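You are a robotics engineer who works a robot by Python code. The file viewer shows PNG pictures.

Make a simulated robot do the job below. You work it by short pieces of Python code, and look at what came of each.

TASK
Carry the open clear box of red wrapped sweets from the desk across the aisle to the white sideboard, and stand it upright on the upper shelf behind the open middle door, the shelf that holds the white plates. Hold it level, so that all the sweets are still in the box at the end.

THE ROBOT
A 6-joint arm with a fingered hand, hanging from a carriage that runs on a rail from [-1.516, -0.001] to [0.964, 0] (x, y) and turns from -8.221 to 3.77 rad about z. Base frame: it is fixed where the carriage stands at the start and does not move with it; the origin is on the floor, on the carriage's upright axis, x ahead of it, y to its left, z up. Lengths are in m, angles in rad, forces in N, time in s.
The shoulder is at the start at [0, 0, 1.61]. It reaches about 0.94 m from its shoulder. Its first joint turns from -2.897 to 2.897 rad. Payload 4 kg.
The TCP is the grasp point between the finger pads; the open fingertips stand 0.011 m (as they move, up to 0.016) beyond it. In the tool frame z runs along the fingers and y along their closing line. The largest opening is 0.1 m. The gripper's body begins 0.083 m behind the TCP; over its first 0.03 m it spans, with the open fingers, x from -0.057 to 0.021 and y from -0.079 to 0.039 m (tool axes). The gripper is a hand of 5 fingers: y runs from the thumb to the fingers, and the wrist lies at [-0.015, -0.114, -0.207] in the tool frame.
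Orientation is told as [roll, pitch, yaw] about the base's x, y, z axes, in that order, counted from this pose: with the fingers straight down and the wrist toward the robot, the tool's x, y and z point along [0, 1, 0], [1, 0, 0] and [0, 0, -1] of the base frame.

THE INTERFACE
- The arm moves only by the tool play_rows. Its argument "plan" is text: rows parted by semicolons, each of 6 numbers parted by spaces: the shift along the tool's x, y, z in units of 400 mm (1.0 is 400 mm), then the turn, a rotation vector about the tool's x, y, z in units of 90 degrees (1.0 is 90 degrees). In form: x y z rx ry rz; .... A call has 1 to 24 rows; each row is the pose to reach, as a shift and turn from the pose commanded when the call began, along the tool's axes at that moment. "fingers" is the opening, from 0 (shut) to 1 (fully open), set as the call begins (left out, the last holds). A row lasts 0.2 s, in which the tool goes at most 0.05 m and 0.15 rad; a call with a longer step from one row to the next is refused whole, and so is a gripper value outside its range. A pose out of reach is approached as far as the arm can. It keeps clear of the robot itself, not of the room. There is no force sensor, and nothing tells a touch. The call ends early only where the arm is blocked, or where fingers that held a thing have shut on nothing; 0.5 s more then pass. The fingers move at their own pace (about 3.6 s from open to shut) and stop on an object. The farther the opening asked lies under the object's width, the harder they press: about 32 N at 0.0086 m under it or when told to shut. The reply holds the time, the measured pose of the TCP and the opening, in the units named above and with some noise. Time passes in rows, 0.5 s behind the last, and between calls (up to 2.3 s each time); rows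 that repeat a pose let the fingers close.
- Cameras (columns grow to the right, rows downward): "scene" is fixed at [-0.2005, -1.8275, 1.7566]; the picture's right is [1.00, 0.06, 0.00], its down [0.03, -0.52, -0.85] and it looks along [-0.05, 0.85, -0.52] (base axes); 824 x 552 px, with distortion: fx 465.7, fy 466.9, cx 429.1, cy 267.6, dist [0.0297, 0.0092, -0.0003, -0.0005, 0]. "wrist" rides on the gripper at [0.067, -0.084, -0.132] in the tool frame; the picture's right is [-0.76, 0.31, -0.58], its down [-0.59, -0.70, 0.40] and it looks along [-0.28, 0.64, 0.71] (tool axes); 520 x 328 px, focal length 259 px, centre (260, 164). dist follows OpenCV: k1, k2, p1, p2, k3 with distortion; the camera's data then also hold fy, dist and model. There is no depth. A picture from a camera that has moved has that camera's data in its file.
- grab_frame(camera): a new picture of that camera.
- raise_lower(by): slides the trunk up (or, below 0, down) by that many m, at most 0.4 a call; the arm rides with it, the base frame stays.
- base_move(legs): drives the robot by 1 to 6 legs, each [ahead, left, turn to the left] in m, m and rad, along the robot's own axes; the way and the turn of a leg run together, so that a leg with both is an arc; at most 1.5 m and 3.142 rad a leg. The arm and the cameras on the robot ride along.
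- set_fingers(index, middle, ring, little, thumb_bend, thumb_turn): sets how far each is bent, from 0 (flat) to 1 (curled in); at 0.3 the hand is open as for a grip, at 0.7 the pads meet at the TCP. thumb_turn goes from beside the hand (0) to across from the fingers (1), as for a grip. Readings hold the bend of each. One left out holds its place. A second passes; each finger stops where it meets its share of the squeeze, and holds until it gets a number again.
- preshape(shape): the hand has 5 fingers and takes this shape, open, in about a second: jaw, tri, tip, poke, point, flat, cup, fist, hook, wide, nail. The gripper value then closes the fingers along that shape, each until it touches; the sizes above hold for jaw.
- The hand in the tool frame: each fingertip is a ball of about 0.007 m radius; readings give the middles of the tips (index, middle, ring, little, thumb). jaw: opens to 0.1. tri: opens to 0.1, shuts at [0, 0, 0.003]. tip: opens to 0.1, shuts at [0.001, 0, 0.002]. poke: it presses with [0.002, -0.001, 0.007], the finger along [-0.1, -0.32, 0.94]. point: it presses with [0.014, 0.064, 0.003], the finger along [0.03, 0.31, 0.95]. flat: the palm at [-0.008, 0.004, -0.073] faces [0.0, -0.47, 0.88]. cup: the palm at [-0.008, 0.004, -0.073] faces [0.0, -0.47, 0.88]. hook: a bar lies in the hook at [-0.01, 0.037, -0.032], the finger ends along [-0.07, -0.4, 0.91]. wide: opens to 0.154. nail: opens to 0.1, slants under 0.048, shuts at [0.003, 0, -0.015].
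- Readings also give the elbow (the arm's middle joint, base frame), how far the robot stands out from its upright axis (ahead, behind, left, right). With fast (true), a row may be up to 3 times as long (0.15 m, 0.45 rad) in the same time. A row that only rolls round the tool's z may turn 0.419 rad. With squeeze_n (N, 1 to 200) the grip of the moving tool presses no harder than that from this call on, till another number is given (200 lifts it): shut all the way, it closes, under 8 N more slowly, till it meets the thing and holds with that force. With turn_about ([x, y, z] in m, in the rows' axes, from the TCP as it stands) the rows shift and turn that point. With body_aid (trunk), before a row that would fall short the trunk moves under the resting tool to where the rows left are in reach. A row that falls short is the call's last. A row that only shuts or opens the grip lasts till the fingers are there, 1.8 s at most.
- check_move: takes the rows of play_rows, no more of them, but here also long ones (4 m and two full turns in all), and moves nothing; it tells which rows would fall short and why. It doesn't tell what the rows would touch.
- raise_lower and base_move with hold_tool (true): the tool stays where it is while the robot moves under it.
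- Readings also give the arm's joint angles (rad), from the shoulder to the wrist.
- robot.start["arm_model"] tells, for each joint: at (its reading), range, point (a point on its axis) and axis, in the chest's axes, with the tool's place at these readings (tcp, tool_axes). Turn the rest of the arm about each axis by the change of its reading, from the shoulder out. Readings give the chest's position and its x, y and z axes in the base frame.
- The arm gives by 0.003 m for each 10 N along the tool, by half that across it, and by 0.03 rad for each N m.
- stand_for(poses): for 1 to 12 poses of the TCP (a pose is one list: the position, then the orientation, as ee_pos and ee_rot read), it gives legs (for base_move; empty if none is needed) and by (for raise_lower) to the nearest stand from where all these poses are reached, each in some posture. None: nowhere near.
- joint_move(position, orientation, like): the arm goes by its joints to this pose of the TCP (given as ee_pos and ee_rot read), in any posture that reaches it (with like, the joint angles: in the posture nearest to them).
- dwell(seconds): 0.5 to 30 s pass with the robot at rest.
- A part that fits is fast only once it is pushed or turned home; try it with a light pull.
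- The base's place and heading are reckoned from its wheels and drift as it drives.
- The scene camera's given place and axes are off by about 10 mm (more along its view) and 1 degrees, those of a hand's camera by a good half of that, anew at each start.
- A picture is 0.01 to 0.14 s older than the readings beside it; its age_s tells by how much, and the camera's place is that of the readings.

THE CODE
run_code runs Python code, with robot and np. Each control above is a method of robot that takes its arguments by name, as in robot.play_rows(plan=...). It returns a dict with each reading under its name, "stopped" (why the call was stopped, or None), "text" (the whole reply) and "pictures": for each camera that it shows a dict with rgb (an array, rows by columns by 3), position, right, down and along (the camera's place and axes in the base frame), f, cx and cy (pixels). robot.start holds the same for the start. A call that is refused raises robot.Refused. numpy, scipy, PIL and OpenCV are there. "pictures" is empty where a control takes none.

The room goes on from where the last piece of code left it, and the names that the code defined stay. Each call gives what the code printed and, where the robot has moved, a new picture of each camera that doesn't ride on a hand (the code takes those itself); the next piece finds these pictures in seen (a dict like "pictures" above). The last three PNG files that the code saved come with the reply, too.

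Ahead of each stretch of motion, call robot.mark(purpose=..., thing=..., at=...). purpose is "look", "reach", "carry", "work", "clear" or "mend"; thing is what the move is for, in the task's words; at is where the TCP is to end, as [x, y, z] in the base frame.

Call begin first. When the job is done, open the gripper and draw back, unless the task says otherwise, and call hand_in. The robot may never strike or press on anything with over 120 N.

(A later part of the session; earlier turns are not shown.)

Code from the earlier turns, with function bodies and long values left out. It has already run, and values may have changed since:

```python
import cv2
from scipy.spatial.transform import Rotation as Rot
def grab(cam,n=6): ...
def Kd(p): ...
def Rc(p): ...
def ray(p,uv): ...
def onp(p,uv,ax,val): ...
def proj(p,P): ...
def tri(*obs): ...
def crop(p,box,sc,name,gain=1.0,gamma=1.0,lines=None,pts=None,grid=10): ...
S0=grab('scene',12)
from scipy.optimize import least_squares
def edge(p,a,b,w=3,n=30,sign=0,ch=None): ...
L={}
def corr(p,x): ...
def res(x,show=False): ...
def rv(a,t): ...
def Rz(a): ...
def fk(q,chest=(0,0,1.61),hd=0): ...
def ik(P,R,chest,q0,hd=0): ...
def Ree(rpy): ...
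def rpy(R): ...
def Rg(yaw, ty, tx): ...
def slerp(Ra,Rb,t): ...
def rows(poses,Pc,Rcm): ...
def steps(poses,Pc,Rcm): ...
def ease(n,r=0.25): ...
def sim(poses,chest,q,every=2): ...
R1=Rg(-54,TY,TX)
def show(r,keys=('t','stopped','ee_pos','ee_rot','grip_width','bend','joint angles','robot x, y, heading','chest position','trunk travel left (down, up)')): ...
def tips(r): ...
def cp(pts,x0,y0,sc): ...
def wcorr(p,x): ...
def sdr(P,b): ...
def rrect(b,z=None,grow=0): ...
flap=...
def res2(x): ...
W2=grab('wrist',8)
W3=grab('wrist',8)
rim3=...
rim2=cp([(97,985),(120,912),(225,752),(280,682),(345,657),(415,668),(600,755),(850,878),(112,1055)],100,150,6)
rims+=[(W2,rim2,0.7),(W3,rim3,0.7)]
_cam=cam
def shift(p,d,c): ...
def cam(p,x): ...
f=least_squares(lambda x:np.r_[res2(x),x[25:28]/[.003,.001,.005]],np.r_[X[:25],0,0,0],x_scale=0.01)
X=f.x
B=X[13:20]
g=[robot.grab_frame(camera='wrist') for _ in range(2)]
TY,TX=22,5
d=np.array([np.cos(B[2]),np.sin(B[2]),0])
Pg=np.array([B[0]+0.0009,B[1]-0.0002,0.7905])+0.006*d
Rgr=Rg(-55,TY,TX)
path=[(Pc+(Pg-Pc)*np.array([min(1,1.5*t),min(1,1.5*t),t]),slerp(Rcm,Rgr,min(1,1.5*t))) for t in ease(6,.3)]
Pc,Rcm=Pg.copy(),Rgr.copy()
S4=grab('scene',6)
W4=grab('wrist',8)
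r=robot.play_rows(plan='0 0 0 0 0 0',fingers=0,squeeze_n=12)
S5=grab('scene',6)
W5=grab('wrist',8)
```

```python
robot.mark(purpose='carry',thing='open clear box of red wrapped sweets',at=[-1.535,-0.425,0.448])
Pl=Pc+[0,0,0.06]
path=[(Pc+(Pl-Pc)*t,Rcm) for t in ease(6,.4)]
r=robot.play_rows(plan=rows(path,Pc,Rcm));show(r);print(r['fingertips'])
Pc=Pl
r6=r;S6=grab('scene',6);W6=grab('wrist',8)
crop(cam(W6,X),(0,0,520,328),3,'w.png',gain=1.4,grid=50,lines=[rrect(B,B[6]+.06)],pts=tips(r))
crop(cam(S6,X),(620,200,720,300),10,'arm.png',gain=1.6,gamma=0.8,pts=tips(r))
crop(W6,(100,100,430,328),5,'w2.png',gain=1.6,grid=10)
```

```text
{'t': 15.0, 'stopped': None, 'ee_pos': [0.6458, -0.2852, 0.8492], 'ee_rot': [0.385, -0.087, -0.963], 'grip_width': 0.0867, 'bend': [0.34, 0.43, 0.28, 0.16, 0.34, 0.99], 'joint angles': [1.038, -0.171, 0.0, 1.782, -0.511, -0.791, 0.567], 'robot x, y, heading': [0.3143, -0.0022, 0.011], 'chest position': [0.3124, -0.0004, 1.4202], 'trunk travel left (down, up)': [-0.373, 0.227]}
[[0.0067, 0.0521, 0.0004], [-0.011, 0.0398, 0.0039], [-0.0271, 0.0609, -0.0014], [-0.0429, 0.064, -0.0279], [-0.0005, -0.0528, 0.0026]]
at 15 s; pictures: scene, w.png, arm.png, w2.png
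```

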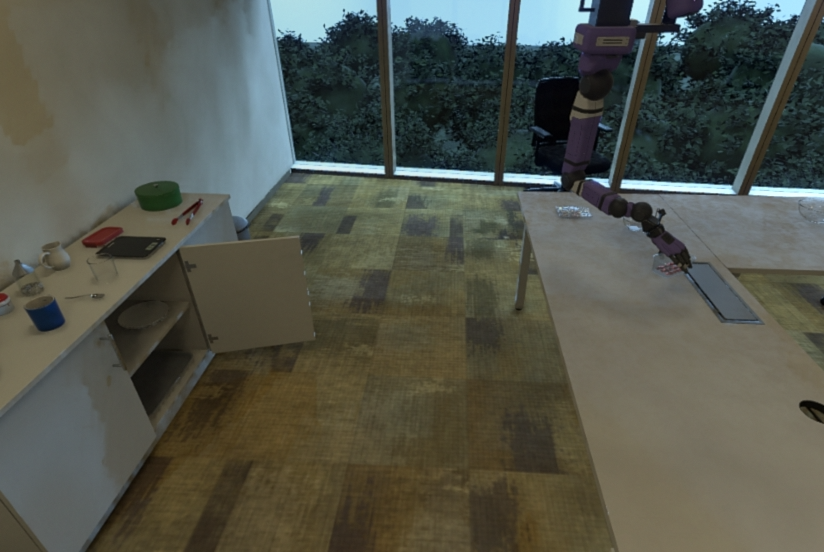

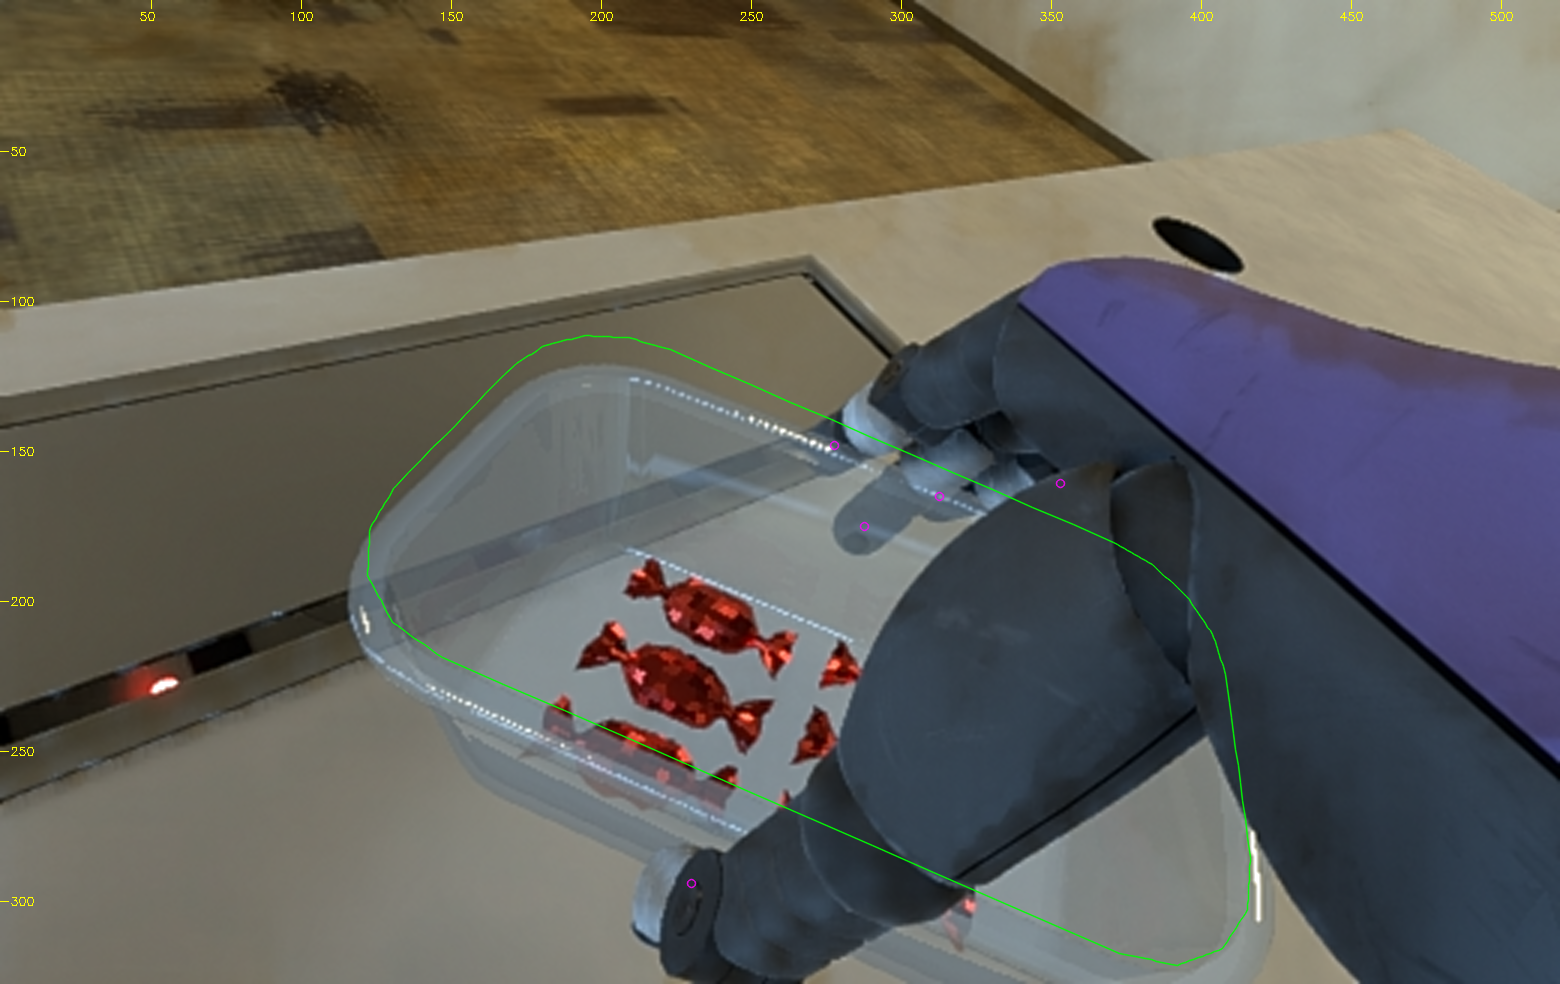

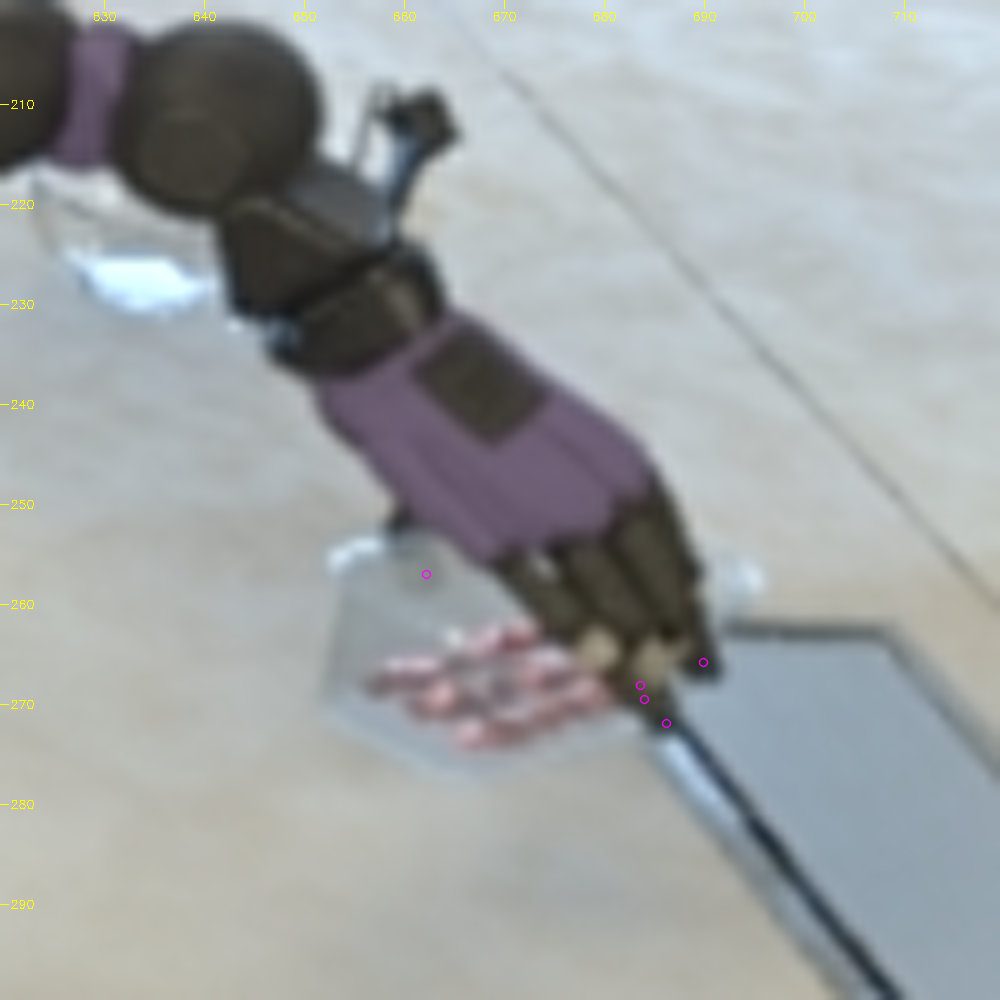

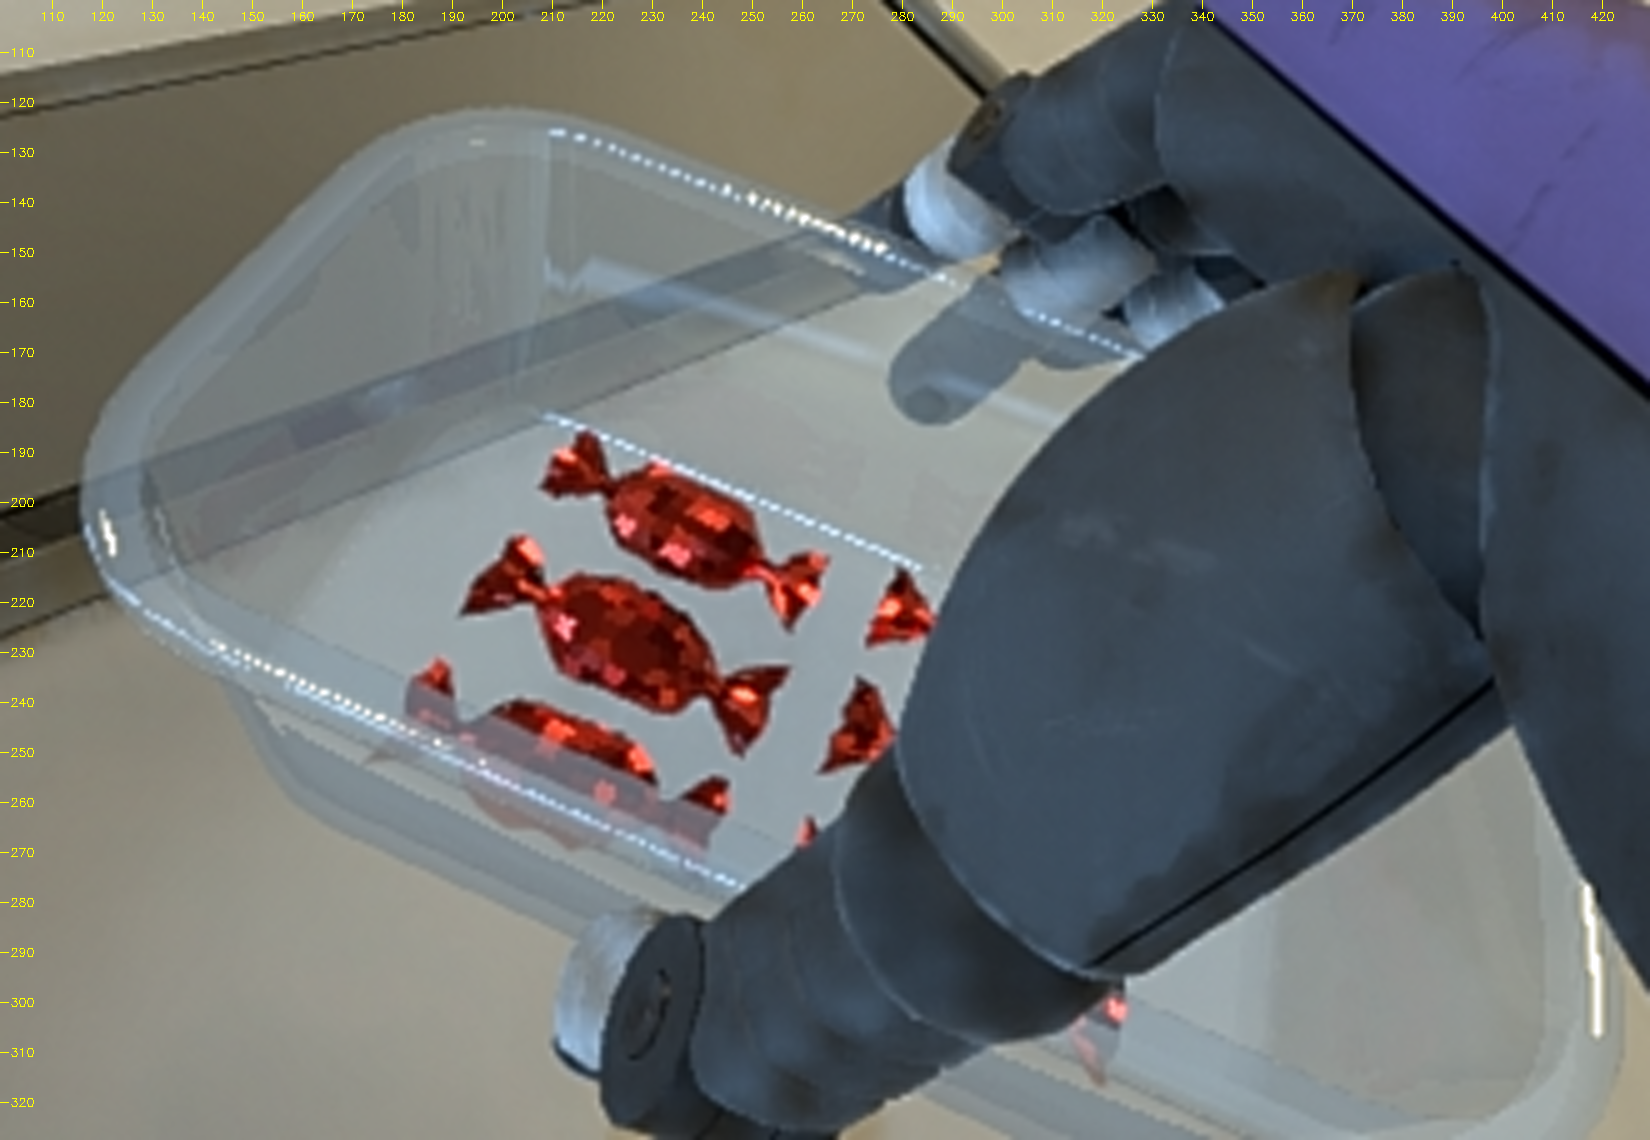

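```python
BS=np.array([0,0,0,0.1640,0.0902,0.025,0])
def fitbox(c,U,x0):
    def f(x):
        R=Rot.from_euler('xyz',x[3:]).as_matrix();out=[]
        for u in U:
            o,v=ray(c,u);o2=R.T@(o-x[:3]);v2=R.T@v;t=-o2[2]/v2[2]
            out.append(sdr(o2+v2*t,BS)/t*c['f'])
        return np.array(out)
    o=least_squares(f,x0,x_scale=0.01)
    print('box',o.x[:3],np.degrees(o.x[3:]),'rms',o.fun.std().round(2),'sd',np.sqrt(np.diag(np.linalg.inv(o.jac.T@o.jac)))*0.6)
    return o.x
def boxlines(x):
    R=Rot.from_euler('xyz',x[3:]).as_matrix()
    return [rrect(BS,0)@R.T+x[:3],rrect(BS,-0.056,-0.010)@R.T+x[:3]]
rim6=cp([(80,500),(95,430),(140,360),(250,243),(340,155),(420,115),(500,105),(580,120),(750,182),(850,220),(1135,343),(1613,900),(1625,1020),(1612,1090),(1100,1070),(1220,1130),(700,885),(500,792),(300,703),(160,642),(100,575)],100,100,5)
xb6=fitbox(cam(W6,X),rim6,np.r_[B[:2],B[6]+.06,0,0,B[2]])
rim4=cp([(374,570),(385,512),(450,432),(530,355),(600,336),(660,347),(800,406),(970,485),(1248,830),(1250,900),(1225,955),(1170,967),(1100,951),(800,822),(600,730),(450,667),(395,628)],0,0,3)
xb4=fitbox(cam(W4,X),rim4,np.r_[B[:2],B[6],0,0,B[2]])
rim5=cp([(341,560),(360,505),(440,432),(520,362),(590,340),(650,352),(800,420),(980,506),(1238,830),(1248,930),(1240,975),(740,835),(600,768),(420,680),(358,630)],0,0,3)
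xb5=fitbox(cam(W5,X),rim5,np.r_[B[:2],B[6],0,0,B[2]])
crop(cam(W6,X),(100,100,430,328),5,'w2.png',gain=1.6,grid=10,lines=boxlines(xb6))
W6b=grab('wrist',8)
print(np.abs(W6b['rgb']-W6['rgb'])[180:260,190:270].mean())
```

```text
box [ 0.6366 -0.2823  0.8684] [-0.3915  3.3421 32.8336] rms 0.81 sd [0.0004 0.0002 0.0002 0.0045 0.0074 0.0051]
box [ 0.6416 -0.2893  0.8103] [-0.2252 -1.1487 35.8722] rms 0.67 sd [0.0004 0.0002 0.0002 0.005  0.0077 0.0058]
box [ 0.6393 -0.2829  0.8106] [-0.5469 -0.6249 32.7702] rms 0.44 sd [0.0004 0.0003 0.0002 0.0056 0.0088 0.0087]
3.2960807291666665
at 15 s; pictures: w2.png
```

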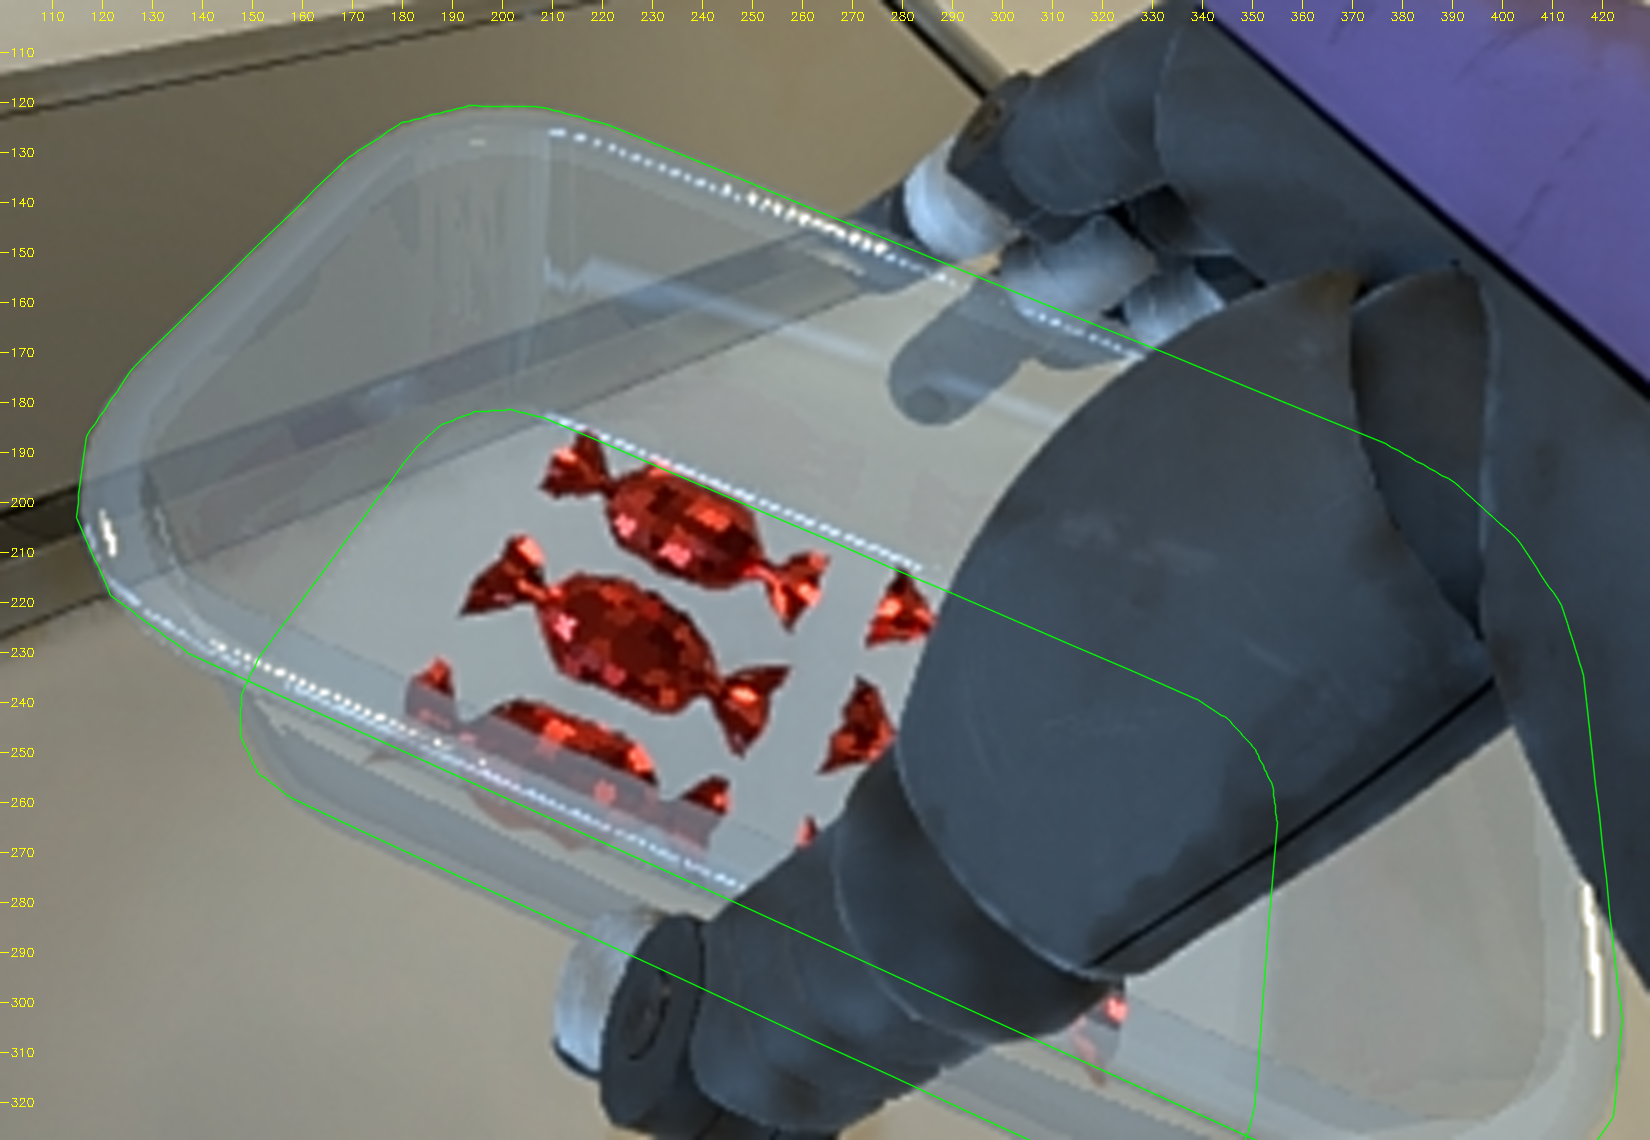

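```python
def dshift(a,b,box=(195,180,275,255)):
    x0,y0,x1,y1=box
    g=lambda p:np.clip(p['rgb'][y0:y1,x0:x1,0]-p['rgb'][y0:y1,x0:x1,1]-10,0,40).astype(np.float32)
    return cv2.findTransformECC(g(a),g(b),np.eye(2,3,dtype=np.float32),cv2.MOTION_TRANSLATION)[1][:,2]
print(dshift(W5,W6),dshift(W6,W6b),dshift(W6,grab('wrist',4)))
CH=(0.3125,0,1.42)
def swing(Pe,ye,bul):
    return [(Pc+(Pe-Pc)*t+np.array([0.4,-1,0])*bul*np.sin(np.pi*t),Rg(-55+(ye+55)*t,22+4*min(1,3*t),5)) for t in ease(18,.25)]
for Pe,ye,bul in[(np.array([0.17,-0.425,0.855]),-170,0.06),(np.array([0.15,-0.425,0.855]),-180,0.07)]:
    path=swing(Pe,ye,bul);print(steps(path,Pc,Rcm))
    q=sim(path,CH,r6['joint angles'],3)
    P2=Pe+[-1.39,0,-0.37];P3=np.array([-1.535,-0.425,0.465])
    sim([(P2+(P3-P2)*t,Rg(ye+(-197-ye)*t,26,5)) for t in np.linspace(0,1,5)]+[(P3-[0,0,.03],Rg(-197,26,5))],(0.3125-1.39,0,1.05),q,1)
```

```text
[4.4267 4.6461] [ 0.0124 -0.008 ] [ 0.0043 -0.006 ]
(np.float64(0.040007910240978425), 0.14806686687001103)
0 [ 0.644 -0.288  0.851] [ 1.03 -0.17  0.    1.79 -0.5  -0.8   0.57] 0.0 0.77 el [0.3  0.02 1.05] j5 [ 0.427 -0.192  1.023] wr [ 0.495 -0.232  1.026]
3 [ 0.594 -0.328  0.851] [ 1.12 -0.22  0.    1.83 -0.35 -0.78  0.59] 0.0 0.73 el [0.29 0.04 1.05] j5 [ 0.402 -0.185  1.021] wr [ 0.459 -0.239  1.024]
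6 [ 0.5   -0.388  0.852] [ 1.21 -0.27  0.    1.86 -0.03 -0.74  0.62] 0.0 0.71 el [0.29 0.06 1.05] j5 [ 0.379 -0.177  1.019] wr [ 0.409 -0.249  1.021]
9 [ 0.397 -0.424  0.853] [ 1.22 -0.26  0.    1.85  0.41 -0.75  0.61] 0.0 0.71 el [0.29 0.05 1.05] j5 [ 0.379 -0.181  1.02 ] wr [ 0.374 -0.259  1.022]
12 [ 0.282 -0.432  0.854] [ 1.29 -0.2   0.    1.81  0.8  -0.75  0.59] 0.0 0.67 el [0.3  0.04 1.05] j5 [ 0.371 -0.206  1.021] wr [ 0.332 -0.274  1.023]
15 [ 0.188 -0.427  0.855] [ 1.42 -0.11  0.    1.73  1.03 -0.75  0.57] 0.0 0.44 el [0.31 0.   1.05] j5 [ 0.349 -0.245  1.022] wr [ 0.289 -0.295  1.024]
17 [ 0.17  -0.425  0.855] [ 1.45 -0.09  0.    1.71  1.07 -0.75  0.56] 0.0 0.4 el [ 0.31 -0.    1.05] j5 [ 0.343 -0.254  1.022] wr [ 0.279 -0.3    1.024]
0 [-1.22  -0.425  0.485] [ 1.45 -0.09  0.    1.71  1.07 -0.75  0.56] 0.0 0.4 el [-1.08 -0.    0.68] j5 [-1.047 -0.254  0.652] wr [-1.111 -0.3    0.654]
1 [-1.299 -0.425  0.48 ] [ 1.68 -0.03  0.    1.63  0.94 -0.74  0.59] 0.0 0.53 el [-1.08 -0.03  0.68] j5 [-1.108 -0.275  0.647] wr [-1.176 -0.314  0.649]
2 [-1.378 -0.425  0.475] [ 1.88  0.06  0.    1.5   0.84 -0.72  0.63] 0.0 0.63 el [-1.1  -0.06  0.68] j5 [-1.171 -0.297  0.644] wr [-1.242 -0.329  0.644]
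3 [-1.456 -0.425  0.47 ] [ 2.03  0.2   0.    1.32  0.77 -0.68  0.67] 0.0 0.7 el [-1.13 -0.1   0.69] j5 [-1.237 -0.319  0.642] wr [-1.31  -0.345  0.639]
4 [-1.535 -0.425  0.465] [ 2.16  0.37  0.    1.04  0.71 -0.61  0.76] 0.0 0.7 el [-1.17 -0.14  0.72] j5 [-1.306 -0.343  0.643] wr [-1.381 -0.363  0.634]
5 [-1.535 -0.425  0.435] [ 2.17  0.4   0.    0.89  0.66 -0.52  0.84] 0.0 0.7 el [-1.18 -0.15  0.72] j5 [-1.308 -0.341  0.62 ] wr [-1.381 -0.363  0.604]
(np.float64(0.042406666279869804), 0.16094224659783815)
0 [ 0.643 -0.288  0.851] [ 1.03 -0.17  0.    1.79 -0.5  -0.8   0.57] 0.0 0.77 el [0.3  0.02 1.05] j5 [ 0.427 -0.192  1.023] wr [ 0.495 -0.232  1.026]
3 [ 0.593 -0.332  0.851] [ 1.11 -0.22  0.    1.83 -0.32 -0.78  0.59] 0.0 0.74 el [0.29 0.04 1.05] j5 [ 0.405 -0.184  1.021] wr [ 0.46  -0.239  1.024]
6 [ 0.497 -0.397  0.852] [ 1.17 -0.25  0.    1.84  0.08 -0.75  0.62] 0.0 0.72 el [0.29 0.05 1.05] j5 [ 0.389 -0.179  1.019] wr [ 0.414 -0.253  1.021]
9 [ 0.389 -0.434  0.853] [ 1.16 -0.22  0.    1.82  0.58 -0.75  0.6 ] 0.0 0.75 el [0.3  0.04 1.05] j5 [ 0.396 -0.191  1.02 ] wr [ 0.383 -0.268  1.022]
12 [ 0.269 -0.438  0.854] [ 1.25 -0.13  0.    1.75  1.   -0.75  0.57] 0.0 0.47 el [0.31 0.01 1.05] j5 [ 0.389 -0.227  1.021] wr [ 0.34  -0.289  1.023]
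15 [ 0.169 -0.428  0.855] [ 1.41 -0.02  0.    1.64  1.22 -0.74  0.56] 0.0 0.25 el [ 0.32 -0.03  1.05] j5 [ 0.359 -0.276  1.022] wr [ 0.291 -0.314  1.024]
17 [ 0.15  -0.425  0.855] [ 1.44  0.    0.    1.61  1.25 -0.74  0.57] 0.0 0.21 el [ 0.32 -0.04  1.05] j5 [ 0.35  -0.287  1.023] wr [ 0.279 -0.321  1.024]
0 [-1.24  -0.425  0.485] [ 1.44  0.    0.    1.61  1.25 -0.74  0.57] 0.0 0.21 el [-1.07 -0.04  0.68] j5 [-1.04  -0.287  0.653] wr [-1.111 -0.321  0.654]
1 [-1.314 -0.425  0.48 ] [ 1.66  0.04  0.    1.55  1.08 -0.73  0.6 ] 0.0 0.38 el [-1.08 -0.05  0.68] j5 [-1.105 -0.3    0.648] wr [-1.177 -0.331  0.649]
2 [-1.388 -0.425  0.475] [ 1.86  0.11  0.    1.45  0.93 -0.72  0.64] 0.0 0.53 el [-1.1  -0.08  0.69] j5 [-1.171 -0.314  0.644] wr [-1.244 -0.341  0.644]
3 [-1.461 -0.425  0.47 ] [ 2.02  0.22  0.    1.28  0.81 -0.68  0.69] 0.0 0.65 el [-1.13 -0.11  0.7 ] j5 [-1.238 -0.328  0.642] wr [-1.312 -0.352  0.639]
4 [-1.535 -0.425  0.465] [ 2.16  0.37  0.    1.04  0.71 -0.61  0.76] 0.0 0.7 el [-1.17 -0.14  0.72] j5 [-1.306 -0.343  0.643] wr [-1.381 -0.363  0.634]
5 [-1.535 -0.425  0.435] [ 2.17  0.4   0.    0.89  0.66 -0.52  0.84] 0.0 0.7 el [-1.18 -0.15  0.72] j5 [-1.308 -0.341  0.62 ] wr [-1.381 -0.363  0.604]
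at 15 s; pictures: none, as the robot has not moved
```

```python
Pe=np.array([0.04,-0.43,0.855]);ye=-191;bul=0.06
path=[(Pc+(Pe-Pc)*t+np.array([0.4,-1,0])*bul*np.sin(np.pi*t),Rg(-55+(ye+55)*t,22+4*min(1,3*t),5)) for t in ease(22,.25)]
st=steps(path,Pc,Rcm);print(st)
q=sim(path,CH,r6['joint angles'],3)
c=robot.check_move(plan=rows(path,Pc,Rcm));print(c['text'])
if 'every row is in reach' in c['text'] and st[1]<0.149:
    r=robot.play_rows(plan=rows(path,Pc,Rcm));show(r);print(r['fingertips'],r['elbow'])
    Pc,Rcm=path[-1];print(Pc,rpy(Rcm))
    r7=r;S7=grab('scene',6);W7=grab('wrist',10)
    print(dshift(W6,W7))
    crop(cam(W7,X),(0,0,520,328),3,'w.png',gain=1.5,gamma=0.8,grid=50)
```

```text
(np.float64(0.04062693794474314), 0.1434622286254683)
0 [ 0.644 -0.287  0.851] [ 1.03 -0.17  0.    1.79 -0.51 -0.8   0.57] 0.0 0.77 el [0.3  0.02 1.05] j5 [ 0.427 -0.192  1.023] wr [ 0.495 -0.231  1.026]
3 [ 0.6   -0.314  0.851] [ 1.11 -0.23  0.    1.84 -0.39 -0.78  0.58] 0.0 0.73 el [0.29 0.04 1.05] j5 [ 0.403 -0.181  1.022] wr [ 0.462 -0.232  1.025]
6 [ 0.508 -0.366  0.852] [ 1.23 -0.3   0.    1.89 -0.14 -0.75  0.61] 0.0 0.68 el [0.29 0.07 1.05] j5 [ 0.371 -0.167  1.021] wr [ 0.406 -0.236  1.022]
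9 [ 0.404 -0.408  0.852] [ 1.3  -0.3   0.    1.89  0.22 -0.74  0.62] 0.0 0.68 el [0.29 0.07 1.05] j5 [ 0.359 -0.169  1.02 ] wr [ 0.363 -0.247  1.021]
12 [ 0.292 -0.431  0.853] [ 1.37 -0.24  0.    1.84  0.59 -0.75  0.6 ] 0.0 0.73 el [0.3  0.05 1.05] j5 [ 0.353 -0.195  1.02 ] wr [ 0.323 -0.268  1.022]
15 [ 0.174 -0.436  0.854] [ 1.51 -0.11  0.    1.72  0.9  -0.75  0.58] 0.0 0.57 el [0.31 0.   1.05] j5 [ 0.328 -0.248  1.021] wr [ 0.27  -0.301  1.023]
18 [ 0.074 -0.432  0.855] [ 1.67  0.06  0.    1.55  1.09 -0.74  0.58] 0.0 0.38 el [ 0.31 -0.06  1.05] j5 [ 0.283 -0.308  1.022] wr [ 0.21  -0.338  1.024]
21 [ 0.04  -0.43   0.855] [ 1.72  0.13  0.    1.46  1.14 -0.73  0.6 ] 0.0 0.33 el [ 0.3  -0.08  1.06] j5 [ 0.262 -0.331  1.023] wr [ 0.187 -0.352  1.024]
every row is in reach
fingertips at the last pose, as now bent (base frame): [[-0.012, -0.427, 0.859], [0.002, -0.415, 0.848], [-0.016, -0.393, 0.848], [-0.013, -0.369, 0.865], [0.091, -0.441, 0.846]]
{'t': 19.8, 'stopped': None, 'ee_pos': [0.0391, -0.4305, 0.8523], 'ee_rot': [0.457, -0.081, 2.948], 'grip_width': 0.0868, 'bend': [0.33, 0.43, 0.28, 0.16, 0.34, 0.98], 'joint angles': [1.737, 0.129, 0.0, 1.447, 1.121, -0.73, 0.625], 'robot x, y, heading': [0.3143, -0.0022, 0.011], 'chest position': [0.3125, -0.0006, 1.4202], 'trunk travel left (down, up)': [-0.373, 0.227]}
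[[0.0059, 0.0532, 0.0014], [-0.0111, 0.0418, 0.0034], [-0.0271, 0.0609, -0.0014], [-0.0429, 0.064, -0.0279], [-0.0005, -0.0526, 0.0035]] [0.2989, -0.0851, 1.058]
[ 0.04  -0.43   0.855] [ 0.4538 -0.0873  2.9496]
[-1.3709 -0.5723]
at 20 s; pictures: scene, w.png
```

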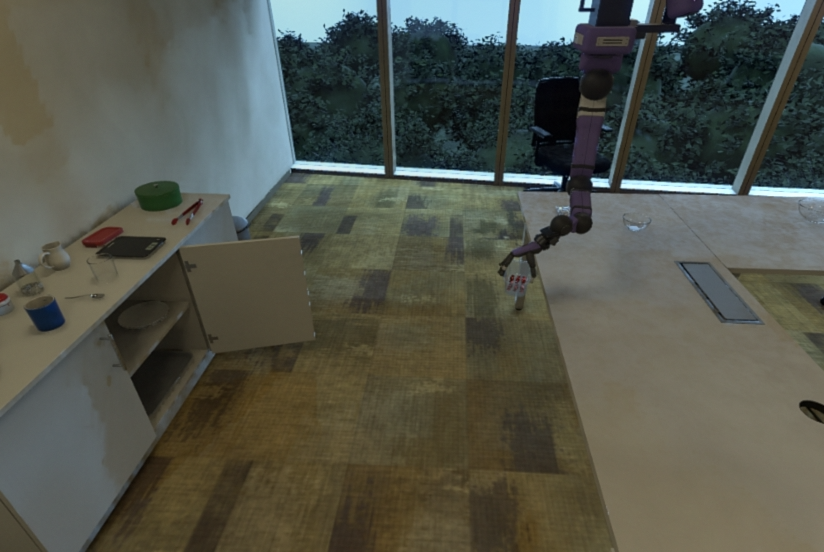

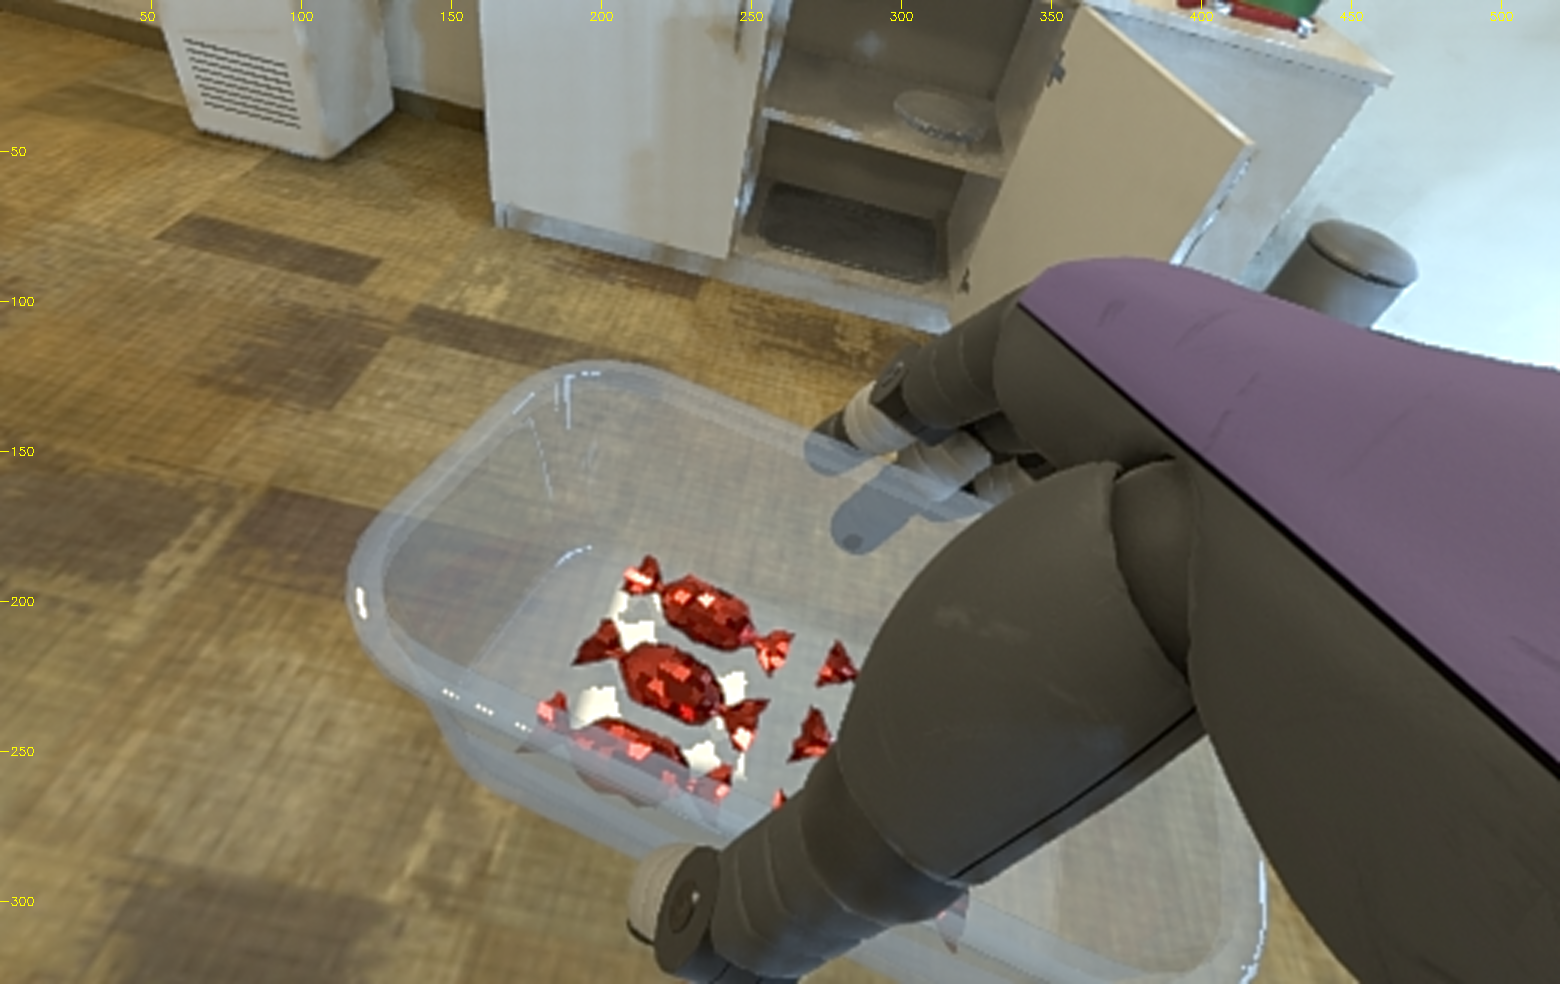

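```python
crop(W7,(230,0,470,120),7,'w.png',gain=1.8,gamma=0.8,grid=10)
Sx=cam(S0,X);C7=cam(W7,X)
print('door tip',tri((Sx,(299,236.3)),(C7,(417,47.5))))
print('top corner',tri((Sx,(229.8,194.3)),(C7,(464.5,25))))
print('door2 bottom',tri((Sx,(155.7,436)),(C7,(242,86))))
print('shelf corner',tri((Sx,(188.5,301)),(C7,(335,56))))
print('hinge top',tri((Sx,(179,247.5)),(C7,(361,2))))
print('hinges',tri((Sx,(189,266)),(C7,(352,23))),tri((Sx,(211.5,338)),(C7,(321.5,94))))
print('plinth',onp(C7,(200,84),2,0),onp(C7,(310,110),2,0),[onp(Sx,u,2,0) for u in L['sb_floor'][0]['px']])
```

```text
door tip (array([-0.9102,  0.0896,  0.7052]), [np.float64(0.0025042718004121213), np.float64(0.002504271800411903)])
top corner (array([-1.4065,  0.5015,  0.7267]), [np.float64(0.003132996626597064), np.float64(0.003132996626596997)])
door2 bottom (array([-1.4246, -0.5599,  0.0704]), [np.float64(0.0016515167666593682), np.float64(0.0016515167666589503)])
shelf corner (array([-1.4525, -0.0464,  0.4013]), [np.float64(6.687571192374835e-05), np.float64(6.687571192360773e-05)])
hinge top (array([-1.4163, -0.0427,  0.7   ]), [np.float64(0.001927815612176893), np.float64(0.0019278156121773048)])
hinges (array([-1.3945, -0.0476,  0.6054]), [np.float64(0.0014932853615588664), np.float64(0.0014932853615588933)]) (array([-1.398 , -0.044 ,  0.1698]), [np.float64(0.0011571126650524303), np.float64(0.001157112665052496)])
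plinth [-1.4402 -0.8439 -0.    ] [-1.4548 -0.0585  0.    ] [array([-1.4505, -0.0127,  0.    ]), array([-1.4522, -0.9687,  0.    ])]
at 20 s; pictures: w.png
```

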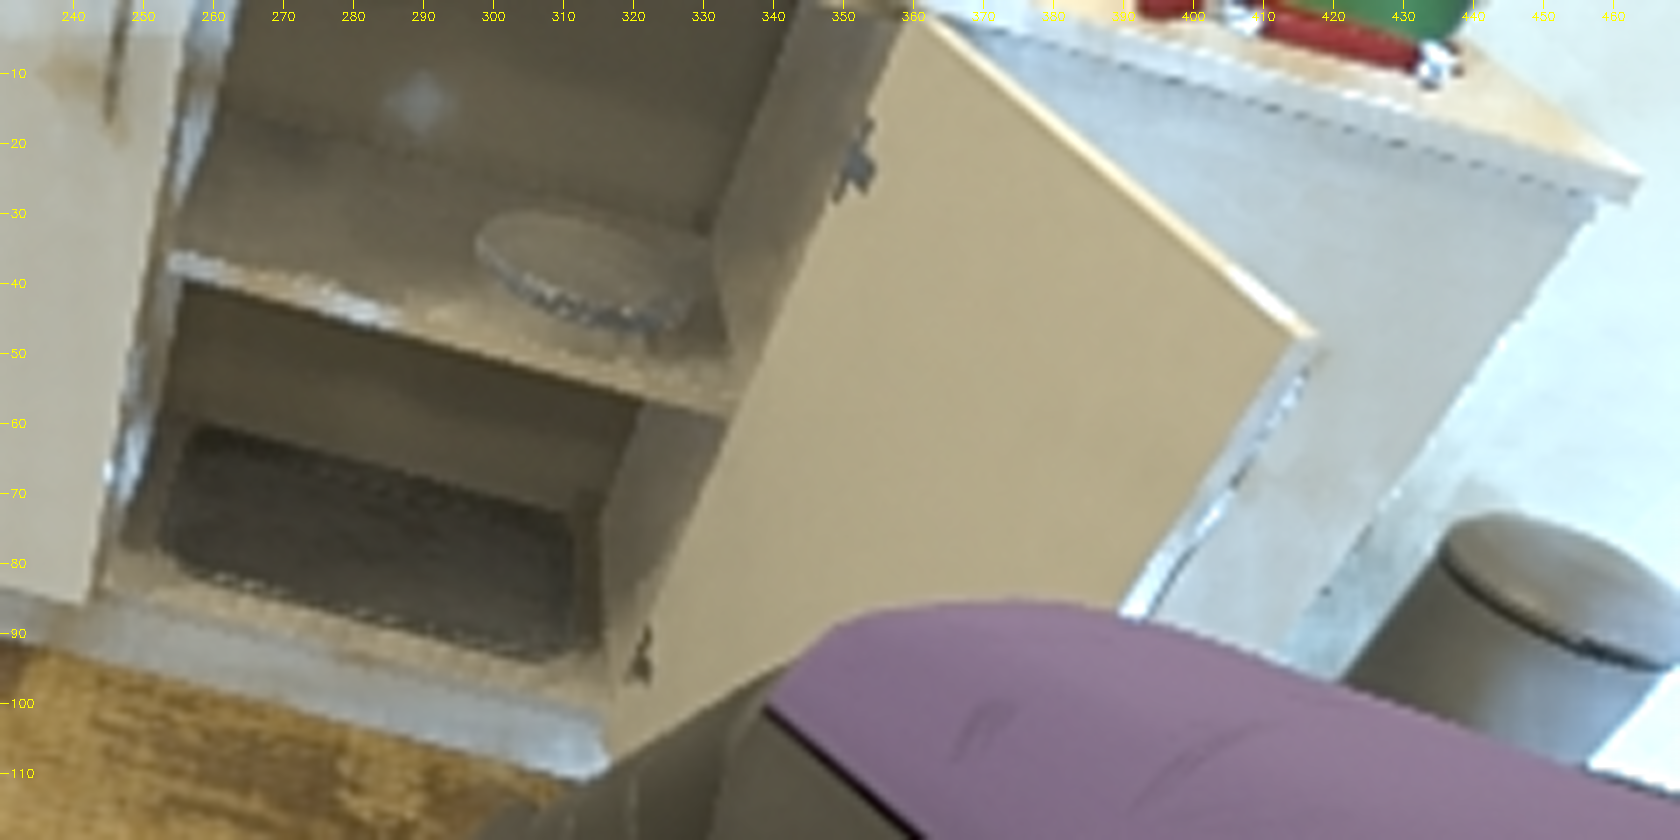

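```python
for xc in(-0.99,-1.01,-1.03):
    print(xc);sim([(np.array([-1.55,-0.425,0.438]),Rg(y,26,5)) for y in(-191,-197)],(xc,0,1.05),[2.3,.6,0,.6,.5,-.4,.8],1)
print('plate',[onp(C7,u,2,0.43).round(3).tolist() for u in[(297.5,34.5),(328,41)]],'shelf left',onp(C7,(254.5,35.5),2,0.401))
```

```text
-0.99
0 [-1.55  -0.425  0.438] [ 2.39  0.74  0.    0.3   0.34 -0.23  0.85] 0.0 0.26 el [-1.19 -0.19  0.8 ] j5 [-1.339 -0.324  0.644] wr [-1.403 -0.347  0.607]
1 [-1.55  -0.425  0.438] [ 2.36  0.79  0.    0.21  0.43 -0.22  0.94] 0.0054 0.17 el [-1.19 -0.2   0.82] j5 [-1.329 -0.339  0.648] wr [-1.394 -0.358  0.61 ]
-1.01
0 [-1.55  -0.425  0.438] [ 2.36  0.6   0.    0.58  0.38 -0.37  0.82] 0.0 0.5 el [-1.18 -0.17  0.76] j5 [-1.335 -0.321  0.635] wr [-1.403 -0.347  0.607]
1 [-1.55  -0.425  0.438] [ 2.32  0.67  0.    0.44  0.49 -0.33  0.91] 0.0 0.4 el [-1.19 -0.19  0.78] j5 [-1.327 -0.343  0.638] wr [-1.396 -0.363  0.607]
-1.03
0 [-1.55  -0.425  0.438] [ 2.33  0.52  0.    0.72  0.42 -0.43  0.8 ] 0.0 0.53 el [-1.18 -0.16  0.75] j5 [-1.334 -0.32   0.63 ] wr [-1.403 -0.347  0.607]
1 [-1.55  -0.425  0.438] [ 2.28  0.57  0.    0.62  0.53 -0.41  0.88] 0.0 0.58 el [-1.18 -0.18  0.76] j5 [-1.325 -0.342  0.632] wr [-1.396 -0.363  0.607]
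plate [[-1.553, -0.29, 0.43], [-1.581, -0.092, 0.43]] shelf left [-1.4413 -0.5398  0.401 ]
at 20 s; pictures: none, as the robot has not moved
```

```python
r=robot.base_move(legs=[[-1.33,0.011,0]]);print(r['text'])
r8=r;S8=grab('scene',8);W8=grab('wrist',10)
print(dshift(W7,W8))
crop(cam(W8,X),(0,0,520,328),3,'w.png',gain=1.5,gamma=0.8,grid=50)
def hd(r): a=r['chest axes'][0];return np.arctan2(a[1],a[0])
def armpts(r): return np.r_[tips(r),fk(r['joint angles'],r['chest position'],hd(r))[2]]
crop(cam(S8,X),(80,150,280,350),6,'arm.png',gain=2,gamma=0.8,pts=armpts(r))
```

```text
t: 26.4
ee_pos: [-1.2563, -0.4355, 0.8518]
ee_rot: [0.457, -0.081, 2.964]
grip_width: 0.0873
shape: wide
bend: [0.34, 0.43, 0.28, 0.16, 0.34, 0.98]
fingertips: [[0.0059, 0.0532, 0.0014], [-0.0111, 0.0418, 0.0034], [-0.0271, 0.0609, -0.0014], [-0.0429, 0.064, -0.0279], [-0.0013, -0.0524, 0.0032]]
joint angles: [1.737, 0.129, 0.0, 1.447, 1.121, -0.73, 0.623]
elbow: [-1.0031, -0.0861, 1.0587]
trunk travel left (down, up): [-0.373, 0.227]
robot x, y, heading: [-0.9934, -0.0015, 0.026]
stands out: [0.312, 0.342, 0.094, 0.463]
chest position: [-0.9906, 0.0007, 1.4209]
chest axes: [[0.9997, 0.0247, 0.0001], [-0.0247, 0.9997, 0.0001], [-0.0001, -0.0001, 1.0]]
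[0.6029 0.4471]
at 26 s; pictures: scene, w.png, arm.png
```

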